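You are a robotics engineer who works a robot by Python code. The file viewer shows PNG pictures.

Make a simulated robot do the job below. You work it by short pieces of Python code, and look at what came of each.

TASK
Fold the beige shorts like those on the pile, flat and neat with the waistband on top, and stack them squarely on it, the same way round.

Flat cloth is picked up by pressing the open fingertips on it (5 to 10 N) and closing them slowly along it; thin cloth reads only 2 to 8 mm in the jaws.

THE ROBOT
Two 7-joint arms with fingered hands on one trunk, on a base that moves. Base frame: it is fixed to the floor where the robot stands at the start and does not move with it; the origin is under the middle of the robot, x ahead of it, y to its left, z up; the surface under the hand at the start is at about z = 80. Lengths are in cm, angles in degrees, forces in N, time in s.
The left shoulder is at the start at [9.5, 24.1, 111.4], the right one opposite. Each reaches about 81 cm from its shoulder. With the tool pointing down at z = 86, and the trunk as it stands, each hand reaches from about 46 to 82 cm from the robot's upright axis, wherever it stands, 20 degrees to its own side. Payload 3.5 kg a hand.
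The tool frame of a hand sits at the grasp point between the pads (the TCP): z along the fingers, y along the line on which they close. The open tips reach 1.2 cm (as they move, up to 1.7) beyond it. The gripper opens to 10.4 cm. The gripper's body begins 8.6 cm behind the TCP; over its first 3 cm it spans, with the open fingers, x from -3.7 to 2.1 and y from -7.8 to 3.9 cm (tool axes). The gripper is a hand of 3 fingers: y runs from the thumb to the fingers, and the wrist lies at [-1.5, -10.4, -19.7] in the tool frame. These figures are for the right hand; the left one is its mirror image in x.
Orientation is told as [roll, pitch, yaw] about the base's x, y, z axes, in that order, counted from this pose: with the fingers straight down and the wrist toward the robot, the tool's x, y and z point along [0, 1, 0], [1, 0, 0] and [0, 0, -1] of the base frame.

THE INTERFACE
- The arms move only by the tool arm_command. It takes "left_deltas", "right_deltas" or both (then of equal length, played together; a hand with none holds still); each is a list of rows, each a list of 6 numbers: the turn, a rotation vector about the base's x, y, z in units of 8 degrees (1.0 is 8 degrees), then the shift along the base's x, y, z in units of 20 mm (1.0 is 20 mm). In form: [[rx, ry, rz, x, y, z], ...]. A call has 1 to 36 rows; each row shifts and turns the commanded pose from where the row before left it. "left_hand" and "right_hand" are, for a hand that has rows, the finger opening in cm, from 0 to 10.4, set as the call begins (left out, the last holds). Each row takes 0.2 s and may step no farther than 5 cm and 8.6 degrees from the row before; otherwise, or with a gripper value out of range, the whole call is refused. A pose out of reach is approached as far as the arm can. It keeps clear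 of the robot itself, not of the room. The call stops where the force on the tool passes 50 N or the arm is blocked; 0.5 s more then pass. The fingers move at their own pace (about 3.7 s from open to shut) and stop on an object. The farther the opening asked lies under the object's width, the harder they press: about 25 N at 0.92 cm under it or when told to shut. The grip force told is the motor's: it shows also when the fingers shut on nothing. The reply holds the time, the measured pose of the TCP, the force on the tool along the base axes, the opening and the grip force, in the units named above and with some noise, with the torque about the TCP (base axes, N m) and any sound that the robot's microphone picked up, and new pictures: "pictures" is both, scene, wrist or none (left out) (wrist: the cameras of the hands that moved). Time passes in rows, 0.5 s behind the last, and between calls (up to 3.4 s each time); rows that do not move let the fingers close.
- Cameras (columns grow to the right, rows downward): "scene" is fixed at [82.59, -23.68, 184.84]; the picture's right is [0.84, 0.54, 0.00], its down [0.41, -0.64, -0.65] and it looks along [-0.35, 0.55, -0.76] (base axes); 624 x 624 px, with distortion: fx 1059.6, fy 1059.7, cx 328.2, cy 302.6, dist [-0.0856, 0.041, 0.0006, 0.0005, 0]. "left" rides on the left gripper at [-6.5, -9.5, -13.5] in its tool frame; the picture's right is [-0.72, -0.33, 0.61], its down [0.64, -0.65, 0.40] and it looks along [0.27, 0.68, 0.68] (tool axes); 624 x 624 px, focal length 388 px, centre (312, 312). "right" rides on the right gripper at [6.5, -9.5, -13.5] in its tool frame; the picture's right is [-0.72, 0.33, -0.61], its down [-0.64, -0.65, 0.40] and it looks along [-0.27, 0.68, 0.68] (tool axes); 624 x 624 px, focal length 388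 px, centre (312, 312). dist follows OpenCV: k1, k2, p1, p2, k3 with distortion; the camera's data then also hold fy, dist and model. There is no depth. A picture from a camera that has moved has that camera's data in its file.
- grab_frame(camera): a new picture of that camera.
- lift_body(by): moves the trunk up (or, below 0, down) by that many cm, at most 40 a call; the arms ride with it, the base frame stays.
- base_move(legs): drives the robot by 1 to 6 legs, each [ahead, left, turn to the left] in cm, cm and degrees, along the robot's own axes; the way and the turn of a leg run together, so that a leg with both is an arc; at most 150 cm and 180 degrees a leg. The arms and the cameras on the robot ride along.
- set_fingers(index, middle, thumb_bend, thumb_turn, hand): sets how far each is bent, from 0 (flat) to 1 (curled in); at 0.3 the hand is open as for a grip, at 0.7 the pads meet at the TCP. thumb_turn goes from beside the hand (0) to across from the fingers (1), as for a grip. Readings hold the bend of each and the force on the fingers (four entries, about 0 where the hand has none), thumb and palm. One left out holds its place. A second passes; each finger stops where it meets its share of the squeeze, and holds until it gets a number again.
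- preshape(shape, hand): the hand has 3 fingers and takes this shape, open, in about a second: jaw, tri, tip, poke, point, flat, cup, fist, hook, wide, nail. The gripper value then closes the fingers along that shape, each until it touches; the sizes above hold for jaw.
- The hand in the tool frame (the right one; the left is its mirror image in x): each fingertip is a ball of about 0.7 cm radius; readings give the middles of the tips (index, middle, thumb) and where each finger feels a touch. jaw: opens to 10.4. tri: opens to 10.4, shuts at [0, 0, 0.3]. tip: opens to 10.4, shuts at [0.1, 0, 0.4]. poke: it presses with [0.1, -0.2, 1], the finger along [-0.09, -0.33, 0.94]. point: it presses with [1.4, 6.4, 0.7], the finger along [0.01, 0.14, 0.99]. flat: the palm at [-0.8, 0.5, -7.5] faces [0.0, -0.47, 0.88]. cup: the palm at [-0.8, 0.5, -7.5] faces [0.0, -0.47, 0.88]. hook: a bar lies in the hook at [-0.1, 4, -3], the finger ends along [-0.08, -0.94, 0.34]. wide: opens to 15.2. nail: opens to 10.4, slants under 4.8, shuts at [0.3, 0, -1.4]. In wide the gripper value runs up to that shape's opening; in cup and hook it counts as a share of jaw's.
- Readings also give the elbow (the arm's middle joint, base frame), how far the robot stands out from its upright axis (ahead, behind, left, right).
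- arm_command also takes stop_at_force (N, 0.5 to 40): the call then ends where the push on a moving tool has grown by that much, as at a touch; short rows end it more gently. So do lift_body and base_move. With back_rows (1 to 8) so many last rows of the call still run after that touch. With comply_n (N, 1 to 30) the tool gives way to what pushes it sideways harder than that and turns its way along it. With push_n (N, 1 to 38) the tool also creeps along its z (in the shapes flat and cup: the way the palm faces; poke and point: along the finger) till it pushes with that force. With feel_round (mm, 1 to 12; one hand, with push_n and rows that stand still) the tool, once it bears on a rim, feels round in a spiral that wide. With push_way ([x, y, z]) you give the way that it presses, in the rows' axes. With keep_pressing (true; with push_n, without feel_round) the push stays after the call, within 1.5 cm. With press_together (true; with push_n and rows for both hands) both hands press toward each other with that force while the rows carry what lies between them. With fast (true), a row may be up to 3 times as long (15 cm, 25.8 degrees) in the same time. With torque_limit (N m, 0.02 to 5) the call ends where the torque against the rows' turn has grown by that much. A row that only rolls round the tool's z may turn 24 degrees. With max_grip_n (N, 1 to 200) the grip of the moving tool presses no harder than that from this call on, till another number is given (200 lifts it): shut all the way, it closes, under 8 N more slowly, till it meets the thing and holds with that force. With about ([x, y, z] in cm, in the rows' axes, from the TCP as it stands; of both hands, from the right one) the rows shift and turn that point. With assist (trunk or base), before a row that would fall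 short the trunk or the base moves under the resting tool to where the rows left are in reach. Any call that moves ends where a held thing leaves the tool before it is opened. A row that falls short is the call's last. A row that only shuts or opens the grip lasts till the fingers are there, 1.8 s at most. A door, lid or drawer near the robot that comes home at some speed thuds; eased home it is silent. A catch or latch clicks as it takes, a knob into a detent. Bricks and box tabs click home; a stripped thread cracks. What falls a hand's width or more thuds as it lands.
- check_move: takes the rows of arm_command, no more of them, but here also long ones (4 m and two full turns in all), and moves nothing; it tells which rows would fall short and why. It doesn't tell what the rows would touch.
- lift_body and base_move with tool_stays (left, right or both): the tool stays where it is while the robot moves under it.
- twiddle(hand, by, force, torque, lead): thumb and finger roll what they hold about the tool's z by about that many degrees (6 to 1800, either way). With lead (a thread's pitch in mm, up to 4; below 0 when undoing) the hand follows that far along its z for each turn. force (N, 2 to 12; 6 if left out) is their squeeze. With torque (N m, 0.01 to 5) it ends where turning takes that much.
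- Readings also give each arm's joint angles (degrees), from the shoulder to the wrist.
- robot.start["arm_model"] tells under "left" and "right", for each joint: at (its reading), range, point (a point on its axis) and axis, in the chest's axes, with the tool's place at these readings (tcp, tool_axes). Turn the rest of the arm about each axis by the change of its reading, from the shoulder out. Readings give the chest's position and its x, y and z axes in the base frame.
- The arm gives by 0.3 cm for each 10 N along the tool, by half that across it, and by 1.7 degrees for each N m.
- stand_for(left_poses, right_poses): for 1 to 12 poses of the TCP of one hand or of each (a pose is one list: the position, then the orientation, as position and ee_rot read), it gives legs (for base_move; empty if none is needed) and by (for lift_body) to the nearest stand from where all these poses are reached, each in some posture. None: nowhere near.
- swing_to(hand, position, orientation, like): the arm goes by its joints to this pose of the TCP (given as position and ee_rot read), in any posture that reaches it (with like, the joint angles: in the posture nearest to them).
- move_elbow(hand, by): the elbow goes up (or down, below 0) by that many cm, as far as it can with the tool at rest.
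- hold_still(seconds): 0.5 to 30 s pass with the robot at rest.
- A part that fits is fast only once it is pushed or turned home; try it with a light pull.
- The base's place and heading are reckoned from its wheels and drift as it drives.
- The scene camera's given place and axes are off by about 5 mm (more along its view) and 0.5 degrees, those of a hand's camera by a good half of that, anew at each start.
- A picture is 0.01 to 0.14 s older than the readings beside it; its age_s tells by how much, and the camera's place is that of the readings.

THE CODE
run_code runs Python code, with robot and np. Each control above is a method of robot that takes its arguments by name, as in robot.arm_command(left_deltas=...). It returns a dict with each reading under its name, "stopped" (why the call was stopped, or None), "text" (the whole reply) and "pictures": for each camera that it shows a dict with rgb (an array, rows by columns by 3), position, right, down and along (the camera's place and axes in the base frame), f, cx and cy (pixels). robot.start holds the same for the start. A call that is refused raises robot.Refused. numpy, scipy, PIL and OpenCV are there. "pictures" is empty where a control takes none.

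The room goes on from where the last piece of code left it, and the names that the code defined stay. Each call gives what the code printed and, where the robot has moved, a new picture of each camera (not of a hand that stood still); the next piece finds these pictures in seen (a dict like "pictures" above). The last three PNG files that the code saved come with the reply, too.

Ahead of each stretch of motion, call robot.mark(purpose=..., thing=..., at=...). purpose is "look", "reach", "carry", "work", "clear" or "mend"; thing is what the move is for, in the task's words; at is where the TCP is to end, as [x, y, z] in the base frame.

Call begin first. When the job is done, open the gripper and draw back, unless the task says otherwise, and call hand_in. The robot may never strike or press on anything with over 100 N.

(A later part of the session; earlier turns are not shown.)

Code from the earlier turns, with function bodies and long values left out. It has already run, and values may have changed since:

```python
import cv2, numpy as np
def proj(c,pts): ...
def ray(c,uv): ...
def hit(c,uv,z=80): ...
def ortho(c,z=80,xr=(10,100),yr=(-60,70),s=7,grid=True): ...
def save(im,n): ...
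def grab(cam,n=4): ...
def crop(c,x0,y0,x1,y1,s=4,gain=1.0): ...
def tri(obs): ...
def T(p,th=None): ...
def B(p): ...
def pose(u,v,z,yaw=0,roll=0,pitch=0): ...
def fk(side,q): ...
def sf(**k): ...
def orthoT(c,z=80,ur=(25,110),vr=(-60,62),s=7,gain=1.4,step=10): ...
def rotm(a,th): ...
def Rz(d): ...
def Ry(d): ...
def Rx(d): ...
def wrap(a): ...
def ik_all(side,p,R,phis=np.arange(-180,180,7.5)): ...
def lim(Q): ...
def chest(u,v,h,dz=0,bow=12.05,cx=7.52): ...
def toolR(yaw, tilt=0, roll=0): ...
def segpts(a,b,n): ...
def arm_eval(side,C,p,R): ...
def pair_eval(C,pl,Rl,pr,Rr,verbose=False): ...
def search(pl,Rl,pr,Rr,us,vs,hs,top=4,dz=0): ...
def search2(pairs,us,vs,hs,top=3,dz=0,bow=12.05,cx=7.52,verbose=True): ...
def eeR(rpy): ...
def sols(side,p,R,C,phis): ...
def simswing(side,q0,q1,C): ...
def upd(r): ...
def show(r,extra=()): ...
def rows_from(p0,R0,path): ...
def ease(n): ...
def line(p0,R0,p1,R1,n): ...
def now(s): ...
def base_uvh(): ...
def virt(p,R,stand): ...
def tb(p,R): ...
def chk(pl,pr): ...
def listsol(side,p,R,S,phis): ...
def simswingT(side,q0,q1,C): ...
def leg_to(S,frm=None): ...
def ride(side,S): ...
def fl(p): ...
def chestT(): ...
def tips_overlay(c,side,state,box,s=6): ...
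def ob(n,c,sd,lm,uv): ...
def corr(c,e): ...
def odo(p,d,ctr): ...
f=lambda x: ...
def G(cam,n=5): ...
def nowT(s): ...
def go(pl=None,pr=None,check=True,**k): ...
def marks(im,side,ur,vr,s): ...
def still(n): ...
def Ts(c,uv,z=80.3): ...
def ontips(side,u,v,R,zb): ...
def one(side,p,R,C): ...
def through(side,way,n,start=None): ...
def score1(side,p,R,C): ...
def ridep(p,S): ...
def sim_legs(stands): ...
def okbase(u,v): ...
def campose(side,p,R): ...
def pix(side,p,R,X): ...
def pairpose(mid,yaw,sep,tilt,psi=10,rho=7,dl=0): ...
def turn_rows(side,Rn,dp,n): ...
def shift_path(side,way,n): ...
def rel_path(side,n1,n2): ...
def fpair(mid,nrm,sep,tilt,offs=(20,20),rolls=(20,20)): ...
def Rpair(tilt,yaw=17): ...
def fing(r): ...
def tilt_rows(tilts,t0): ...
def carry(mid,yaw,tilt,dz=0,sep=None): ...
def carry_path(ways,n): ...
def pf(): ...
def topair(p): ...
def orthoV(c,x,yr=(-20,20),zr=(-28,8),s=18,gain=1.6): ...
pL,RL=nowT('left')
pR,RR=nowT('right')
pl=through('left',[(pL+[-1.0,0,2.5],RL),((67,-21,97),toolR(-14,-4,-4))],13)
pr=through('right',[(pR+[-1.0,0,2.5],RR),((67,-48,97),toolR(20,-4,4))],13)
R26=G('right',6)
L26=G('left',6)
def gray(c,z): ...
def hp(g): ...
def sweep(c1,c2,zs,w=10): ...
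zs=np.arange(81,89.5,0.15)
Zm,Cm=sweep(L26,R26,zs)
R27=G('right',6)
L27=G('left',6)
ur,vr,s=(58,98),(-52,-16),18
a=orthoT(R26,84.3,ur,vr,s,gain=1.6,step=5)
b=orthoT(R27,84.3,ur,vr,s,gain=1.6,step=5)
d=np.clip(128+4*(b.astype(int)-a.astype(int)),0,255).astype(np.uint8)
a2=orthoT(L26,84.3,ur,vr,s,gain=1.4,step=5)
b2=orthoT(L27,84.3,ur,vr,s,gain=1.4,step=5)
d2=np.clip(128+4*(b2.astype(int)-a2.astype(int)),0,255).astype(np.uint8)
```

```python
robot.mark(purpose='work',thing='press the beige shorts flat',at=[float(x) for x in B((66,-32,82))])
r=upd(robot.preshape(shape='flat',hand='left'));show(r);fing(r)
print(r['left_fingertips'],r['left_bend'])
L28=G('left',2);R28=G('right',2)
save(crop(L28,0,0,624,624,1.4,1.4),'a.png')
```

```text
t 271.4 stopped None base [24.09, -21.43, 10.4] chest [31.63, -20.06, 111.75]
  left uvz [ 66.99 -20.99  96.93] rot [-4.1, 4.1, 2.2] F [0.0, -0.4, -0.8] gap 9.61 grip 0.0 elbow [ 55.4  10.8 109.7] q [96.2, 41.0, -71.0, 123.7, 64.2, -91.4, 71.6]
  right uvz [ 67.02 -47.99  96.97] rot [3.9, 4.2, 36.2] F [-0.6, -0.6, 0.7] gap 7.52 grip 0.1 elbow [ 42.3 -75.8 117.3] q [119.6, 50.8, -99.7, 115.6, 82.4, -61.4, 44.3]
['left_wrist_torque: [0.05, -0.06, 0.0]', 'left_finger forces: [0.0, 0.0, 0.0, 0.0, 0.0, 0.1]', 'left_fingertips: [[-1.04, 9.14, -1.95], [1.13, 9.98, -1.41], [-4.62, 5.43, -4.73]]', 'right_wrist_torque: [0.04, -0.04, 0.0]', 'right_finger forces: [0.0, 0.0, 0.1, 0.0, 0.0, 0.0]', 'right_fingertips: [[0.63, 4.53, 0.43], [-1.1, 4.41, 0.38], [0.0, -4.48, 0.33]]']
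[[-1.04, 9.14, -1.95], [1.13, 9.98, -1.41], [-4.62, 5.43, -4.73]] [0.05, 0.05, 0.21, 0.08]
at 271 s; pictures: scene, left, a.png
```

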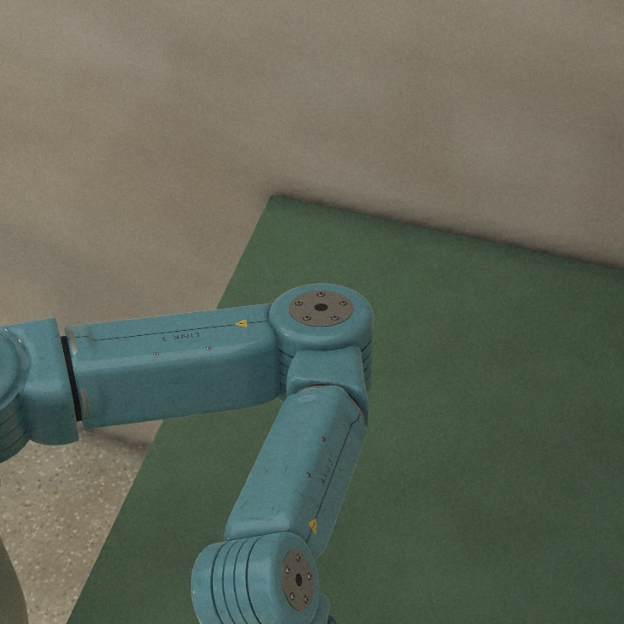

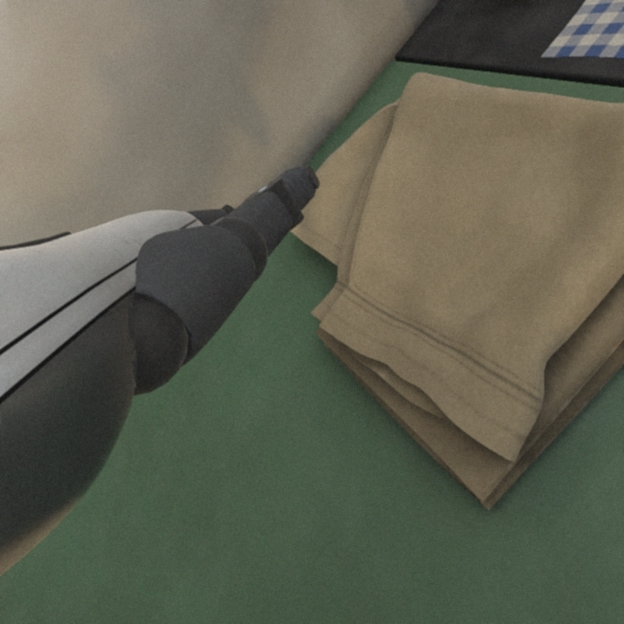

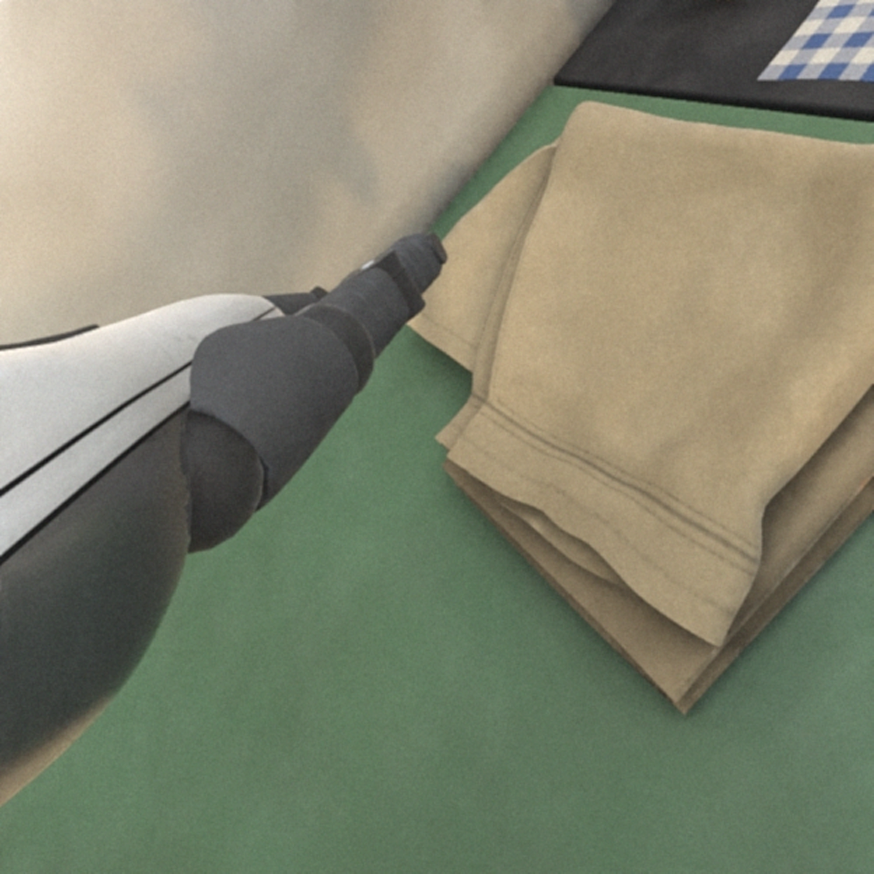

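```python
def flatpose(side,tip,yaw,tilt,roll=0):
    R=toolR(yaw,tilt,roll);t=np.array([1.13 if side=='left' else -1.13,9.98,-1.41])
    return np.array(tip,float)+[0,0,0.7]-R@t,R
for yaw in (-88,-80,-70):
    p,R=flatpose('left',(67.3,-42.3,84.2),yaw,29)
    print(yaw,p.round(1),'cam',campose('left',p,R)[0].round(1),'wrist',(p+R@np.array([1.5,-10.4,-19.7])).round(1));one('left',p,R,chestT())
hp_,hR=flatpose('left',(67.3,-42.0,88.5),-86,29)
pl=through('left',[((66.5,-25,91),toolR(-50,12,-2)),(hp_,hR)],16)
chk(pl,None)
```

```text
-88 [ 65.9 -34.3  78.8] cam [ 58.9 -19.7  86. ] wrist [ 66.7 -15.6  91. ]
[ 65.88991762 -34.29921419  78.8283862 ] score 5.5 [ 58.  32. -67.  93. 102. -36. -55.] phi 67.5 range 7.5 135.0 d 44.1 body 12.1 elbow [51.  7. 93.]
-80 [ 64.8 -34.6  78.8] cam [ 55.8 -21.1  86. ] wrist [ 63.  -15.9  91. ]
[ 64.79014627 -34.57332283  78.8283862 ] score 5.5 [ 55.  34. -67. 102.  81. -28. -33.] phi 67.5 range 7.5 127.5 d 41.1 body 12.3 elbow [49.  8. 93.]
-70 [ 63.5 -35.1  78.8] cam [ 52.3 -23.4  86. ] wrist [ 58.5 -17.1  91. ]
[ 63.48655318 -35.12653994  78.8283862 ] score 5.5 [ 52.  35. -70. 111.  43. -26.   7.] phi 67.5 range 7.5 135.0 d 37.8 body 12.3 elbow [48.  9. 92.]
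every row is in reach
at 271 s; pictures: scene
```

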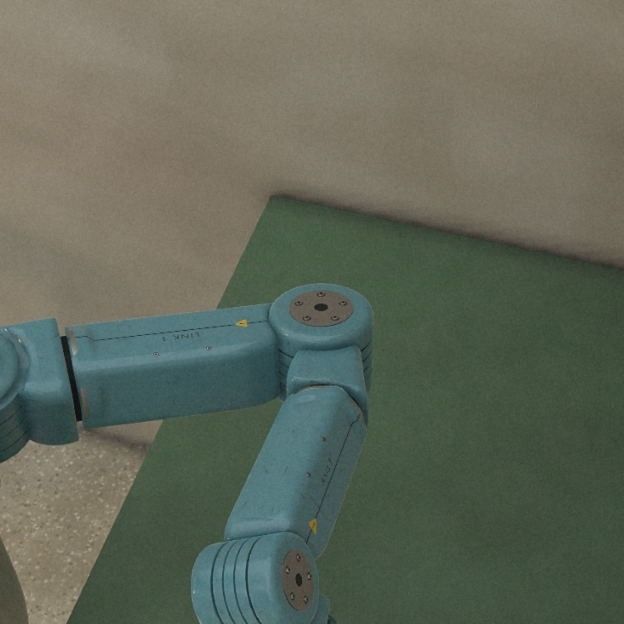

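```python
r=go(pl,None)
L29=G('left',5);R29=G('right',4)
save(crop(L29,250,150,624,624,2.8,1.6),'a.png');save(crop(R29,0,80,400,520,2.6,1.6),'b.png')
```

```text
t 275.0 stopped None base [24.09, -21.43, 10.4] chest [31.64, -20.06, 111.69]
  left uvz [ 65.59 -34.03  83.11] rot [0.3, -29.0, -70.2] F [0.0, 0.3, 0.0] gap 0.0 grip 0.2 elbow [53.4  9.5 99.2] q [73.1, 37.8, -82.1, 101.0, 106.1, -24.8, -45.2]
  right uvz [ 67.02 -47.99  96.99] rot [3.9, 4.2, 36.2] F [-0.2, -0.6, 0.8] gap 7.52 grip 0.2 elbow [ 42.3 -75.8 117.2] q [119.7, 50.8, -99.7, 115.6, 82.4, -61.5, 44.3]
at 275 s; pictures: scene, left, a.png, b.png
```

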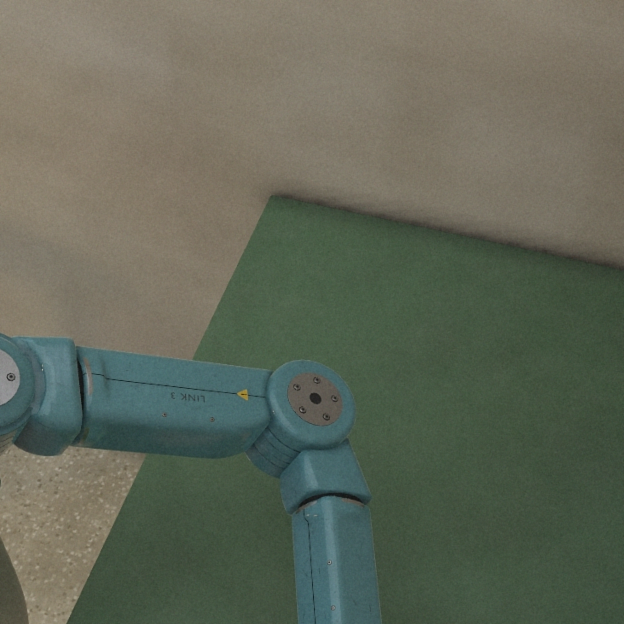

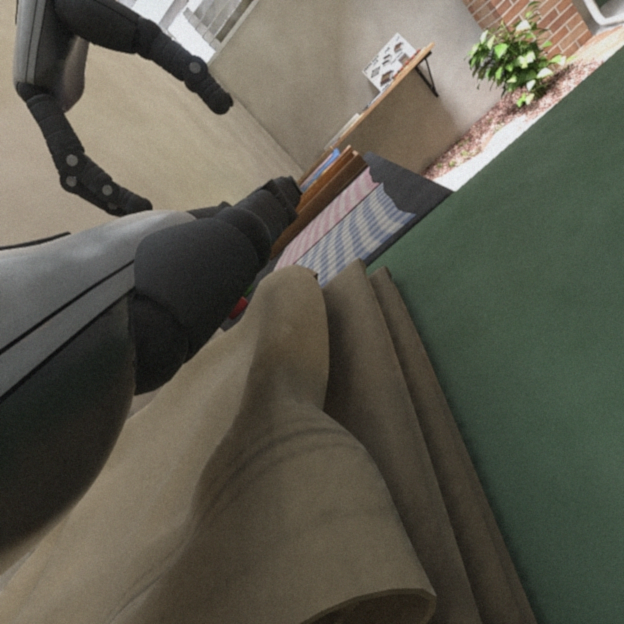

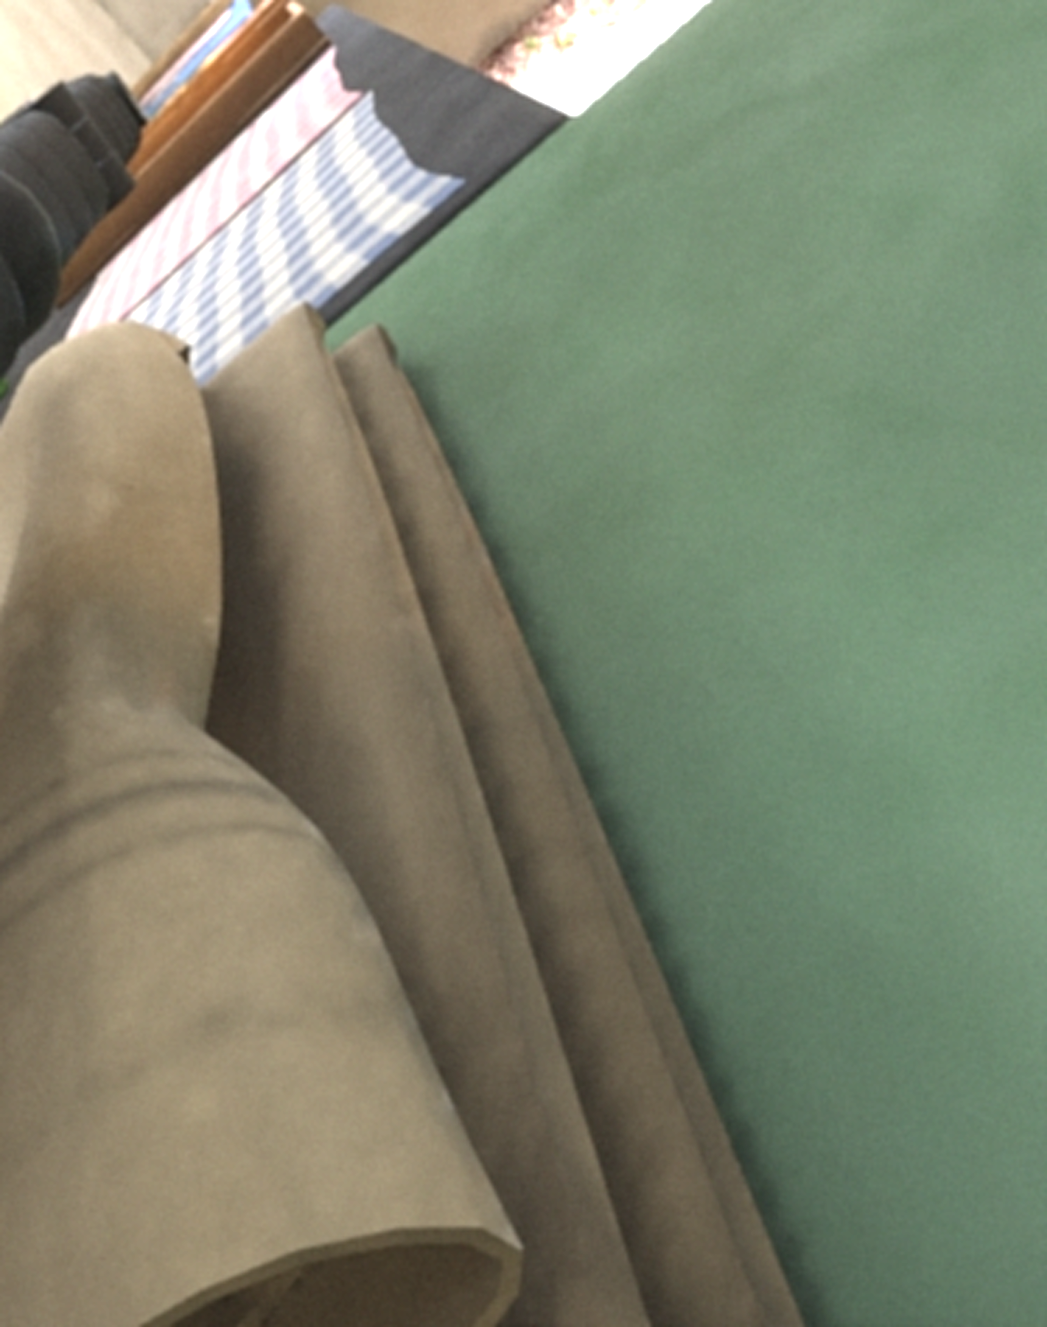

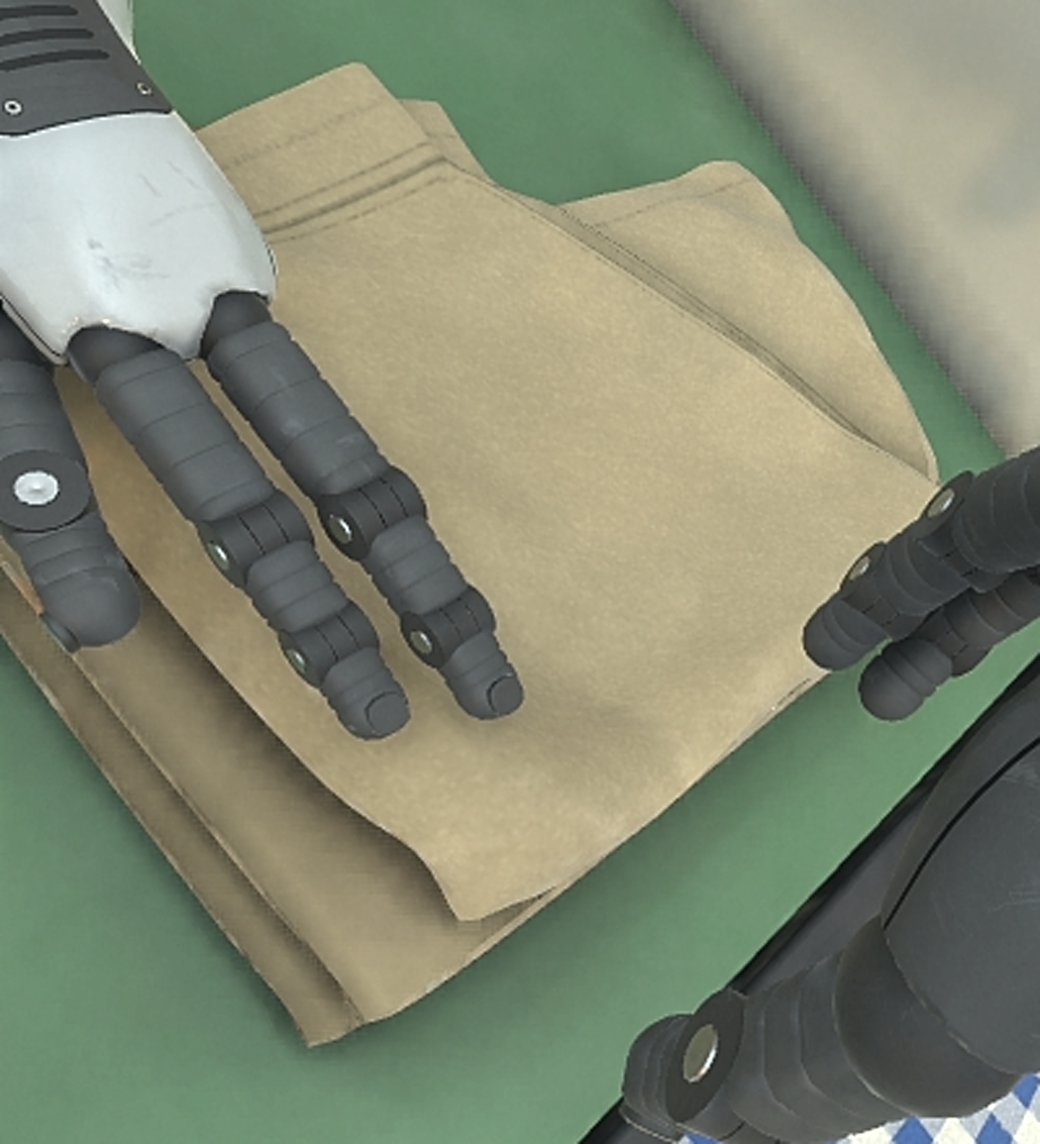

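```python
p,R=nowT('left')
pl=through('left',[(p+[0.2,-1.6,-1.2],R),(p+[0.2,-1.6,-5.0],R)],10)
robot.mark(purpose='work',thing='press the beige shorts flat',at=[float(x) for x in B(p+[0.2,-1.6,-4.4])])
r=go(pl,None,stop_at_force=9);fing(r)
L30=G('left',2);R30=G('right',2)
save(crop(L30,250,150,624,624,2.2,1.6),'a.png');save(crop(R30,0,80,400,520,2.4,1.6),'b.png')
```

```text
t 277.9 stopped None base [24.09, -21.43, 10.4] chest [31.62, -20.06, 111.69]
  left uvz [ 65.78 -35.69  78.37] rot [0.3, -29.3, -70.0] F [-0.1, 0.4, 4.4] gap 0.0 grip 0.0 elbow [52.6  7.1 95.8] q [65.9, 32.6, -79.6, 93.3, 107.1, -24.7, -53.8]
  right uvz [ 67.   -47.99  96.98] rot [3.9, 4.2, 36.2] F [-0.3, -0.7, 1.1] gap 7.52 grip 0.0 elbow [ 42.3 -75.8 117.2] q [119.7, 50.8, -99.7, 115.6, 82.4, -61.5, 44.3]
['left_wrist_torque: [-0.07, -0.01, -0.01]', 'left_finger forces: [0.0, 0.0, 0.0, 0.0, 0.0, 0.0]', 'left_fingertips: [[-1.3, 9.69, -2.53], [0.99, 10.74, -2.12], [-4.11, 5.69, -4.71]]', 'right_wrist_torque: [0.05, 0.01, 0.01]', 'right_finger forces: [0.1, 0.0, 0.0, 0.1, 0.1, 0.0]', 'right_fingertips: [[0.63, 4.53, 0.43], [-1.1, 4.41, 0.38], [0.0, -4.48, 0.33]]']
at 278 s; pictures: scene, left, a.png, b.png
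```

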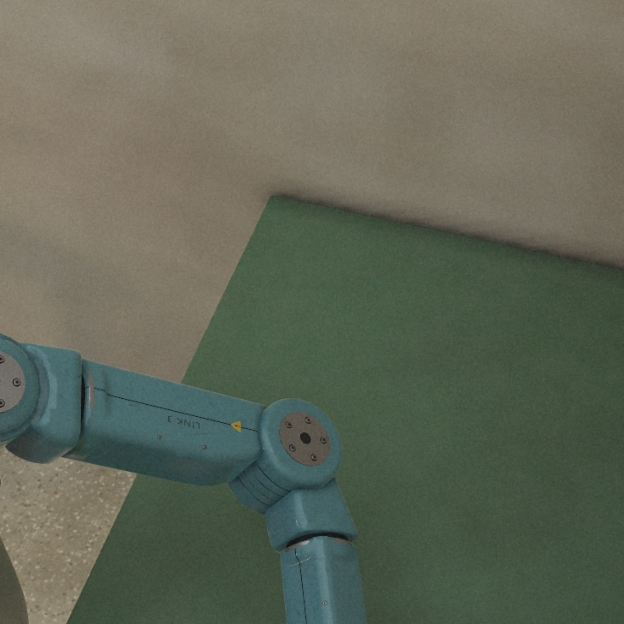

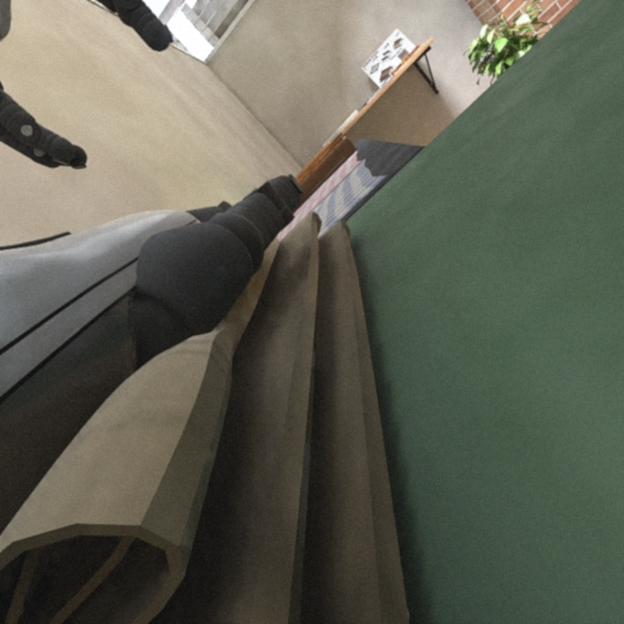

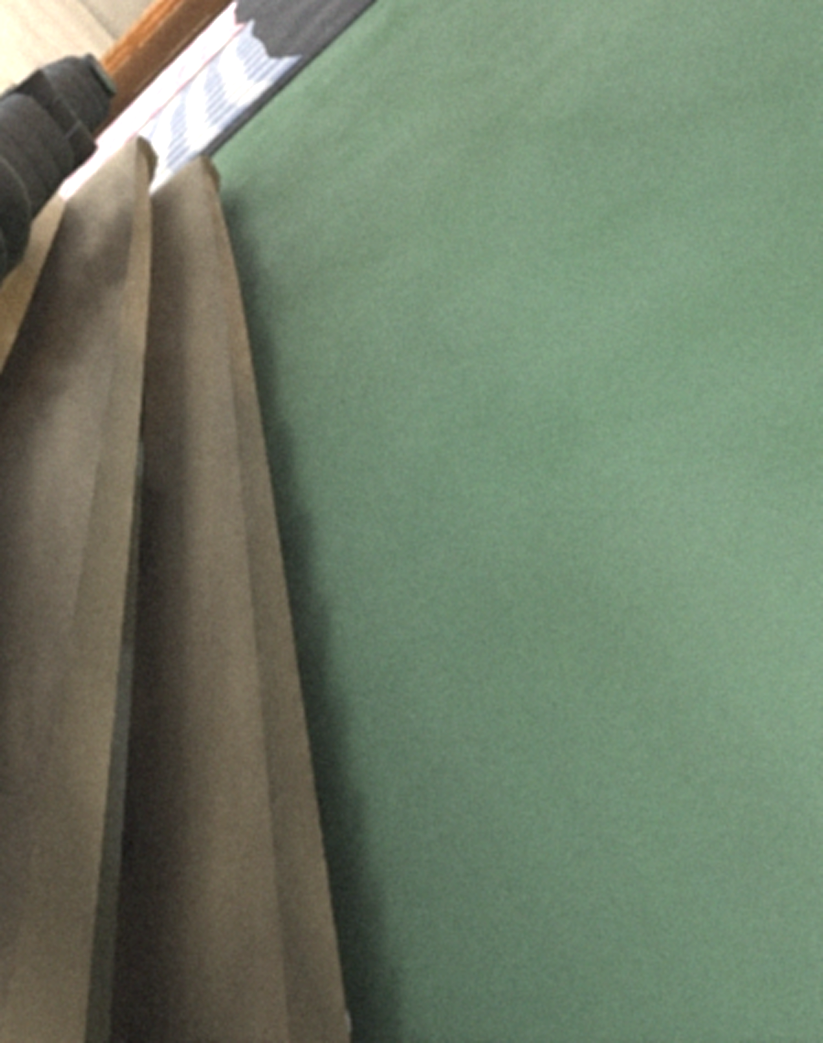

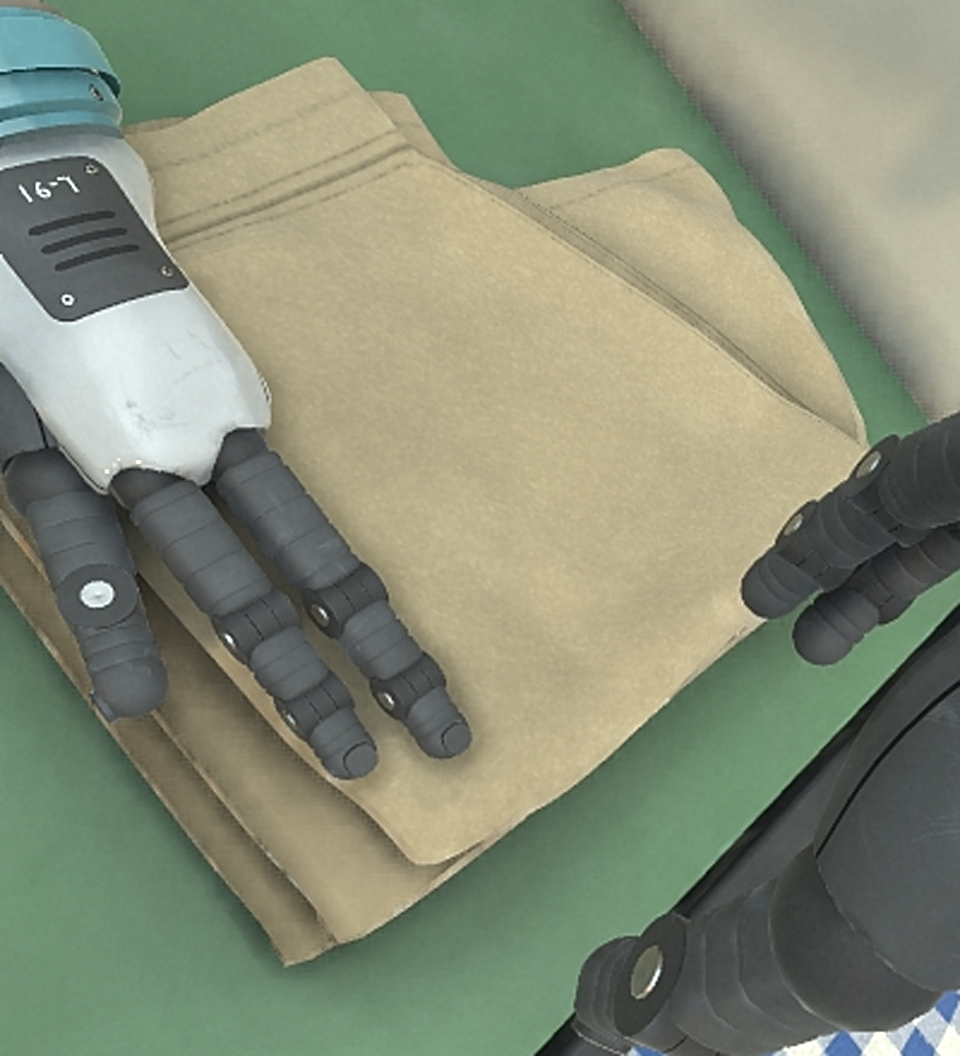

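```python
p,R=nowT('left')
R2_=toolR(-86,26.5)
rows=rows_from(*now('left'),through('left',[(p,R2_)],3))+still(5)
r=upd(robot.arm_command(left_deltas=rows,push_n=12));show(r)
p,R=nowT('left')
pl=through('left',[(np.array([65.6,-35.4,83.1]),toolR(-86,29))],8)
robot.mark(purpose='clear',thing='beige shorts',at=[float(x) for x in pl[-1][0]])
r=go(pl,None)
L31=G('left',4);R31=G('right',4)
save(np.hstack([crop(L29,200,200,500,624,2.4,1.6),crop(L31,200,200,500,624,2.4,1.6)]),'a.png')
save(np.hstack([crop(R29,0,250,330,500,2.6,1.6),crop(R31,0,250,330,500,2.6,1.6)]),'b.png')
```

```text
t 280.1 stopped None base [24.09, -21.43, 10.4] chest [31.55, -20.04, 111.69]
  left uvz [ 65.76 -35.75  77.73] rot [0.4, -27.9, -69.8] F [-1.6, 2.0, 11.8] gap 0.0 grip 0.1 elbow [52.8  6.8 95.9] q [66.7, 31.9, -81.0, 92.7, 105.3, -24.4, -51.6]
  right uvz [ 66.95 -47.95  97.01] rot [3.9, 4.1, 36.2] F [-0.2, -0.6, 0.8] gap 7.52 grip 0.1 elbow [ 42.3 -75.8 117.2] q [119.7, 50.8, -99.7, 115.6, 82.4, -61.5, 44.3]
t 282.1 stopped None base [24.09, -21.43, 10.4] chest [31.65, -20.06, 111.68]
  left uvz [ 65.6  -35.31  82.34] rot [-0.7, -27.4, -69.5] F [0.0, 0.2, -0.9] gap 9.61 grip 0.1 elbow [53.9  8.1 98.7] q [72.8, 34.8, -81.9, 98.9, 101.6, -26.1, -40.5]
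  right uvz [ 67.02 -47.99  96.99] rot [3.9, 4.2, 36.2] F [0.0, -0.5, 1.1] gap 7.52 grip 0.1 elbow [ 42.3 -75.8 117.2] q [119.7, 50.8, -99.7, 115.6, 82.5, -61.5, 44.3]
at 282 s; pictures: scene, left, a.png, b.png
```

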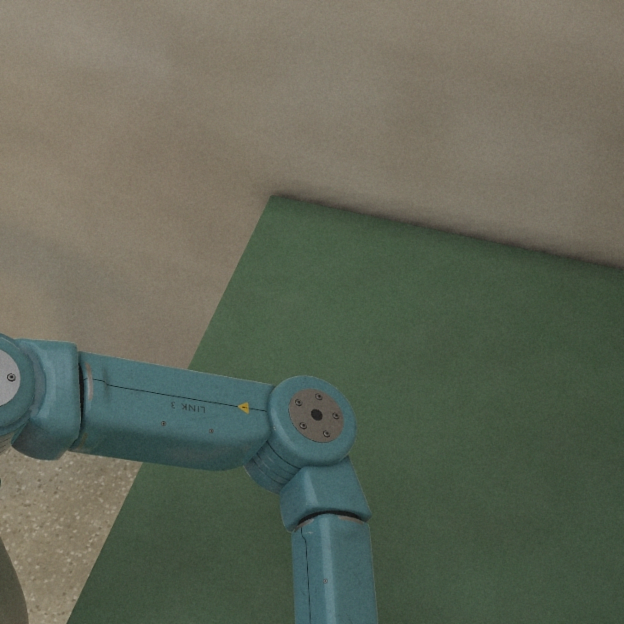

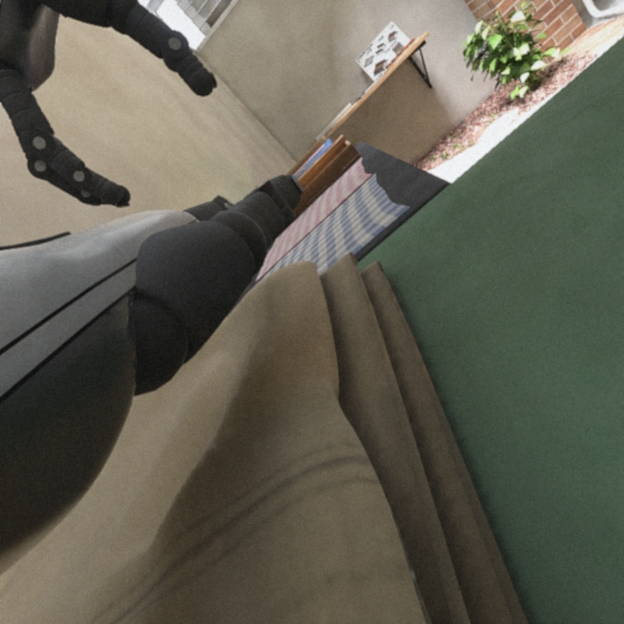

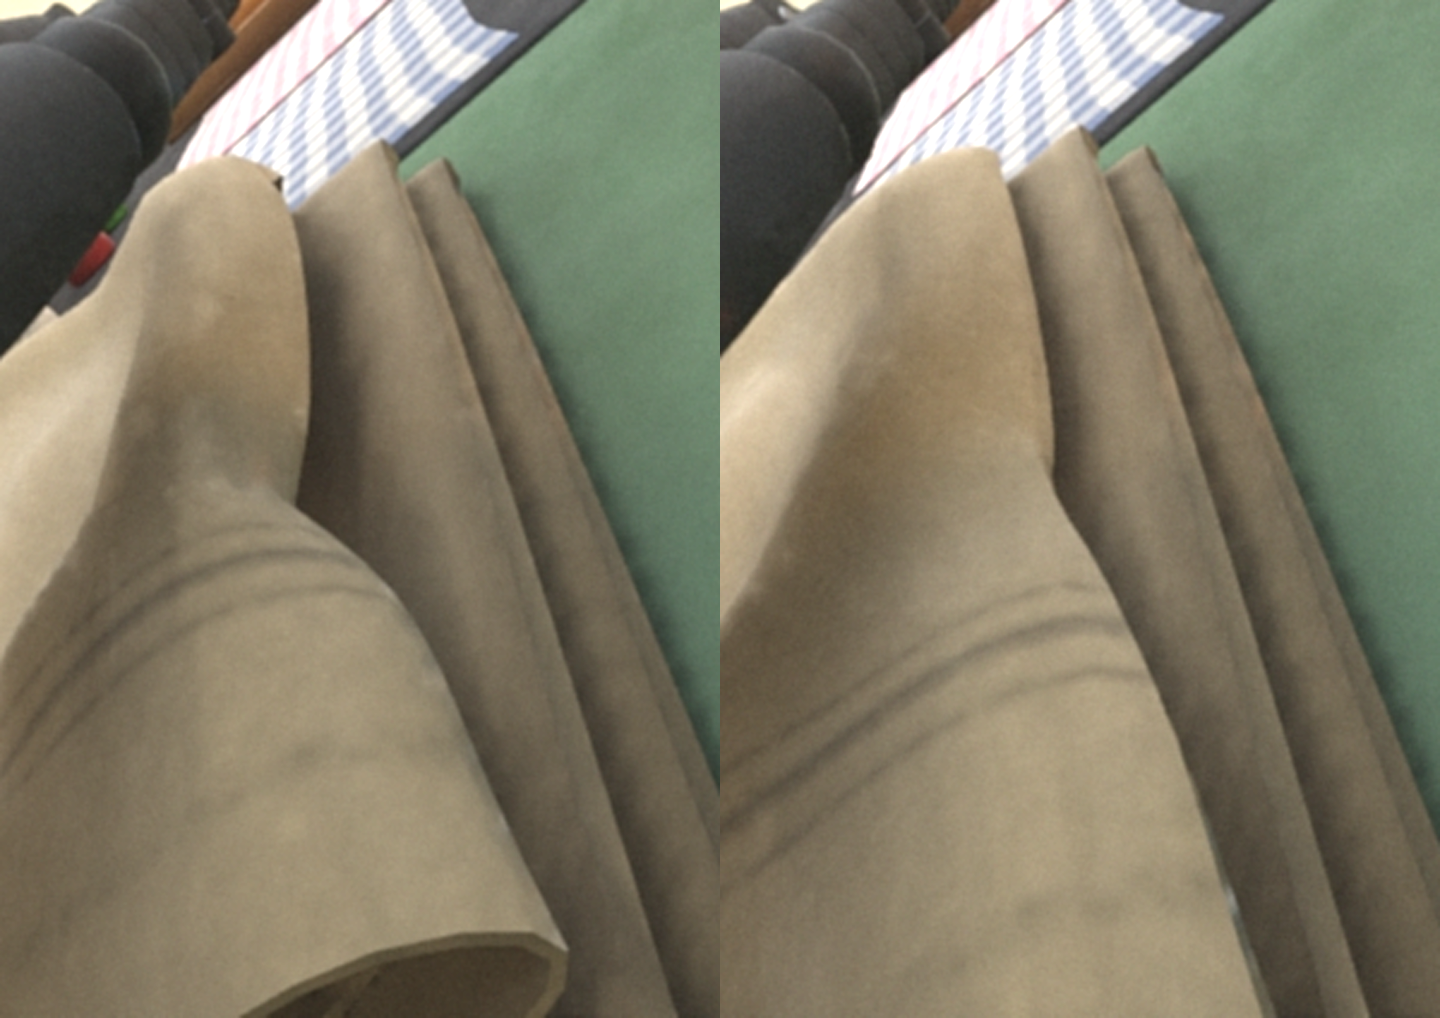

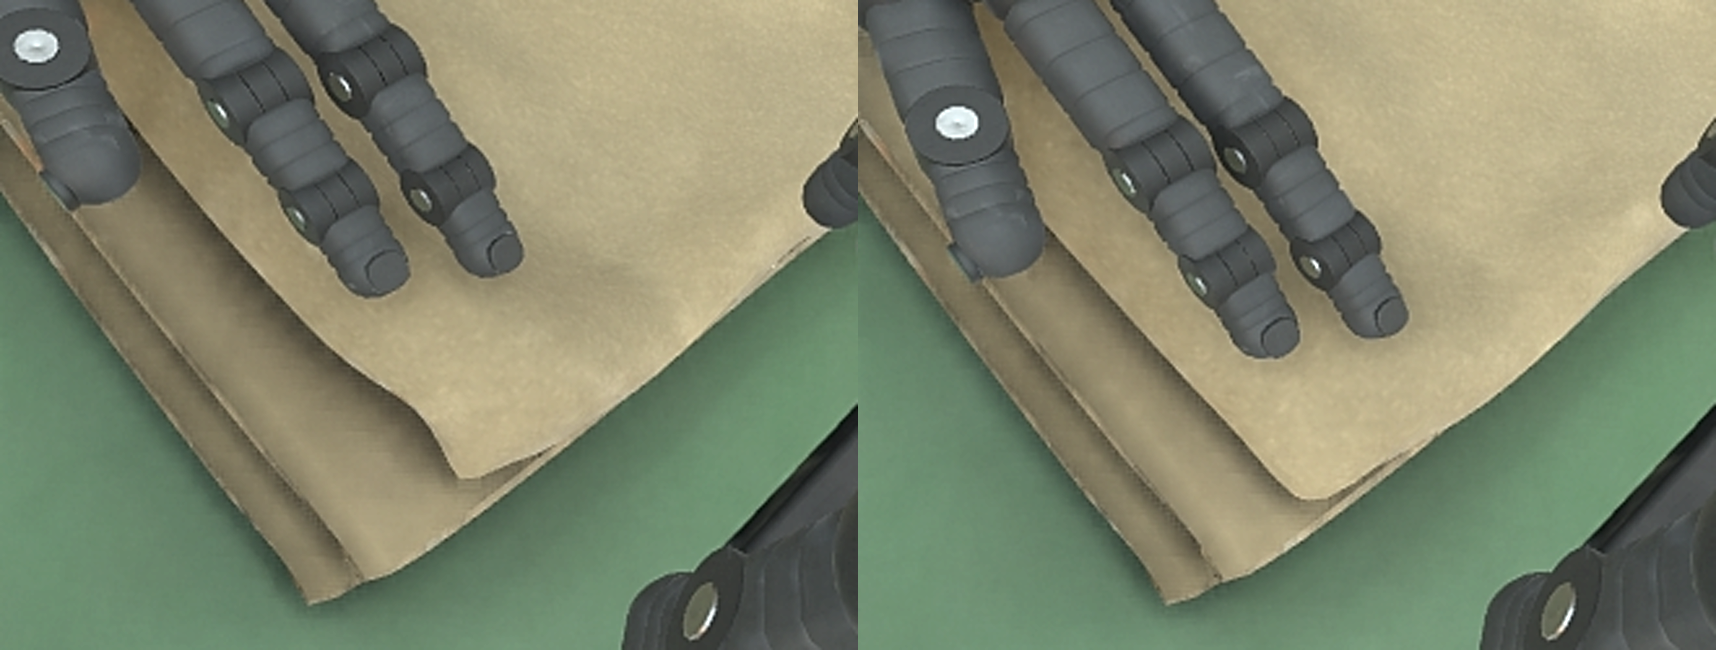

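```python
def flatpose(side,tip,yaw,tilt,roll=0):
    R=toolR(yaw,tilt,roll);t=np.array([1.0,10.7,-2.1])
    return np.array(tip,float)+[0,0,0.7]-R@t,R
for yaw in (-5,-10,-15,-20):
    p,R=flatpose('left',(89.8,-44.6,84.4),yaw,26)
    print(yaw,p.round(1),'cam',campose('left',p,R)[0].round(1),'wrist',(p+R@np.array([1.5,-10.4,-19.7])).round(1),'index',(p+R@np.array([-1.3,9.7,-2.5])).round(1),'thumb',(p+R@np.array([-4.1,5.7,-4.7])).round(1));one('left',p,R,chestT())
hp_,hR=flatpose('left',(89.8,-44.6,89.5),-8,25.5)
pl=through('left',[((70,-35,85.5),toolR(-62,27)),((76,-39,85.5),toolR(-30,26)),(hp_,hR)],18)
pr=through('right',[((65,-56,102),toolR(28,-4,4)),((64,-64,103),toolR(38,0,4))],18)
chk(pl,pr)
for X in [(62,-21,84),(94,-27,84),(90,-47,85),(63,-47,84)]: print(pix('right',(64,-64,103),toolR(38,0,4),X))
```

```text
-5 [ 81.  -44.8  78.5] cam [ 66.1 -50.1  86.5] wrist [ 63.3 -41.8  91.7] index [ 88.5 -46.8  85. ] thumb [ 83.7 -49.2  85.2]
[ 81.04942024 -44.83824331  78.52196123] score 4.0 [ 79. -13. -98.  55.   6. -67.  96.] phi 90.0 range 30.0 135.0 d 54.2 body 4.0 elbow [ 54. -16. 100.]
-10 [ 81.1 -44.1  78.5] cam [ 65.7 -48.   86.5] wrist [ 63.6 -39.5  91.7] index [ 88.3 -46.7  85. ] thumb [ 83.4 -48.6  85.2]
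[ 81.06195457 -44.07467344  78.52196123] score 5.2 [ 79.  -7. -97.  61.   5. -64.  94.] phi 90.0 range 15.0 142.5 d 52.9 body 5.2 elbow [ 55. -14.  99.]
-15 [ 81.1 -43.3  78.5] cam [ 65.5 -45.9  86.5] wrist [ 64.2 -37.2  91.7] index [ 88.2 -46.5  85. ] thumb [ 83.  -48.1  85.2]
[ 81.14099069 -43.31510163  78.52196123] score 6.2 [ 79.  -3. -97.  66.   4. -60.  91.] phi 90.0 range 7.5 150.0 d 51.7 body 6.2 elbow [ 56. -11.  99.]
-20 [ 81.3 -42.6  78.5] cam [ 65.5 -43.7  86.5] wrist [ 64.9 -35.   91.7] index [ 88.  -46.4  85. ] thumb [ 82.8 -47.5  85.2]
[ 81.28592711 -42.56530867  78.52196123] score 6.2 [ 67.   1. -78.  70.  -5. -55.  73.] phi 67.5 range 7.5 150.0 d 50.9 body 6.5 elbow [54. -9. 95.]
every row is in reach
(array([23.99455854, 60.27127368]), np.float64(39.77915526928611))
(array([287.10442991, 150.64929925]), np.float64(59.835409751213305))
(array([325.03225529, 258.16838261]), np.float64(51.572682170652506))
(array([101.65301018, 277.52694414]), np.float64(34.113238761364585))
at 282 s; pictures: scene
```

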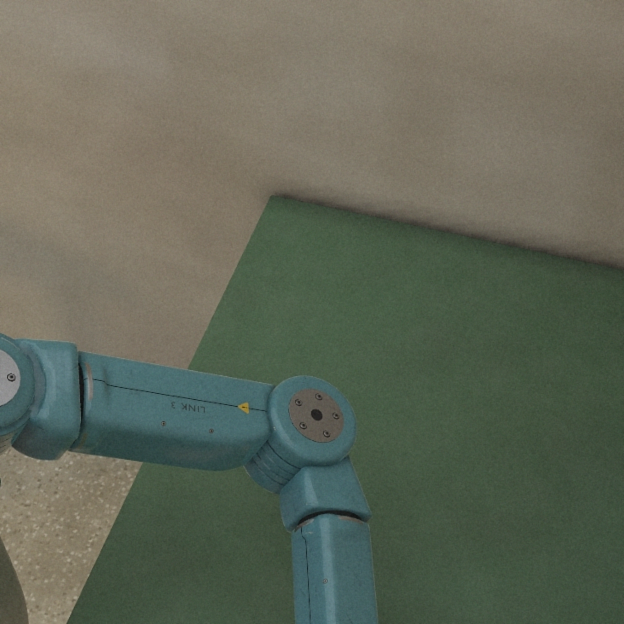

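```python
hp_,hR=flatpose('left',(89.6,-44.0,89.0),-7,24.5)
pl=through('left',[((70,-35,85.5),toolR(-62,26)),((76,-39,85.5),toolR(-30,25)),(hp_,hR)],18)
robot.mark(purpose='work',thing='press the cross fold of the beige shorts flat',at=[float(x) for x in B(hp_-[0,0,4.6])])
r=go(pl,pr)
L32=G('left',4);R32=G('right',4)
save(crop(R32,0,0,400,400,3,1.6),'a.png');save(crop(L32,150,100,624,624,2.2,1.5),'b.png')
```

```text
t 286.1 stopped None base [24.09, -21.43, 10.4] chest [31.64, -20.05, 111.68]
  left uvz [ 80.72 -43.8   83.28] rot [0.3, -24.4, 8.9] F [-0.6, 0.6, 0.6] gap 9.61 grip 0.0 elbow [ 53.4 -14.1  95.7] q [68.4, -8.5, -70.8, 67.2, -7.6, -72.8, 72.2]
  right uvz [ 64.07 -64.05 103.01] rot [3.9, 0.1, 54.4] F [-0.1, 0.5, 1.0] gap 7.52 grip 0.0 elbow [ 32.1 -81.3 115. ] q [122.1, 73.3, -92.6, 102.6, 111.4, -69.7, -13.1]
at 286 s; pictures: scene, right, left, a.png, b.png
```

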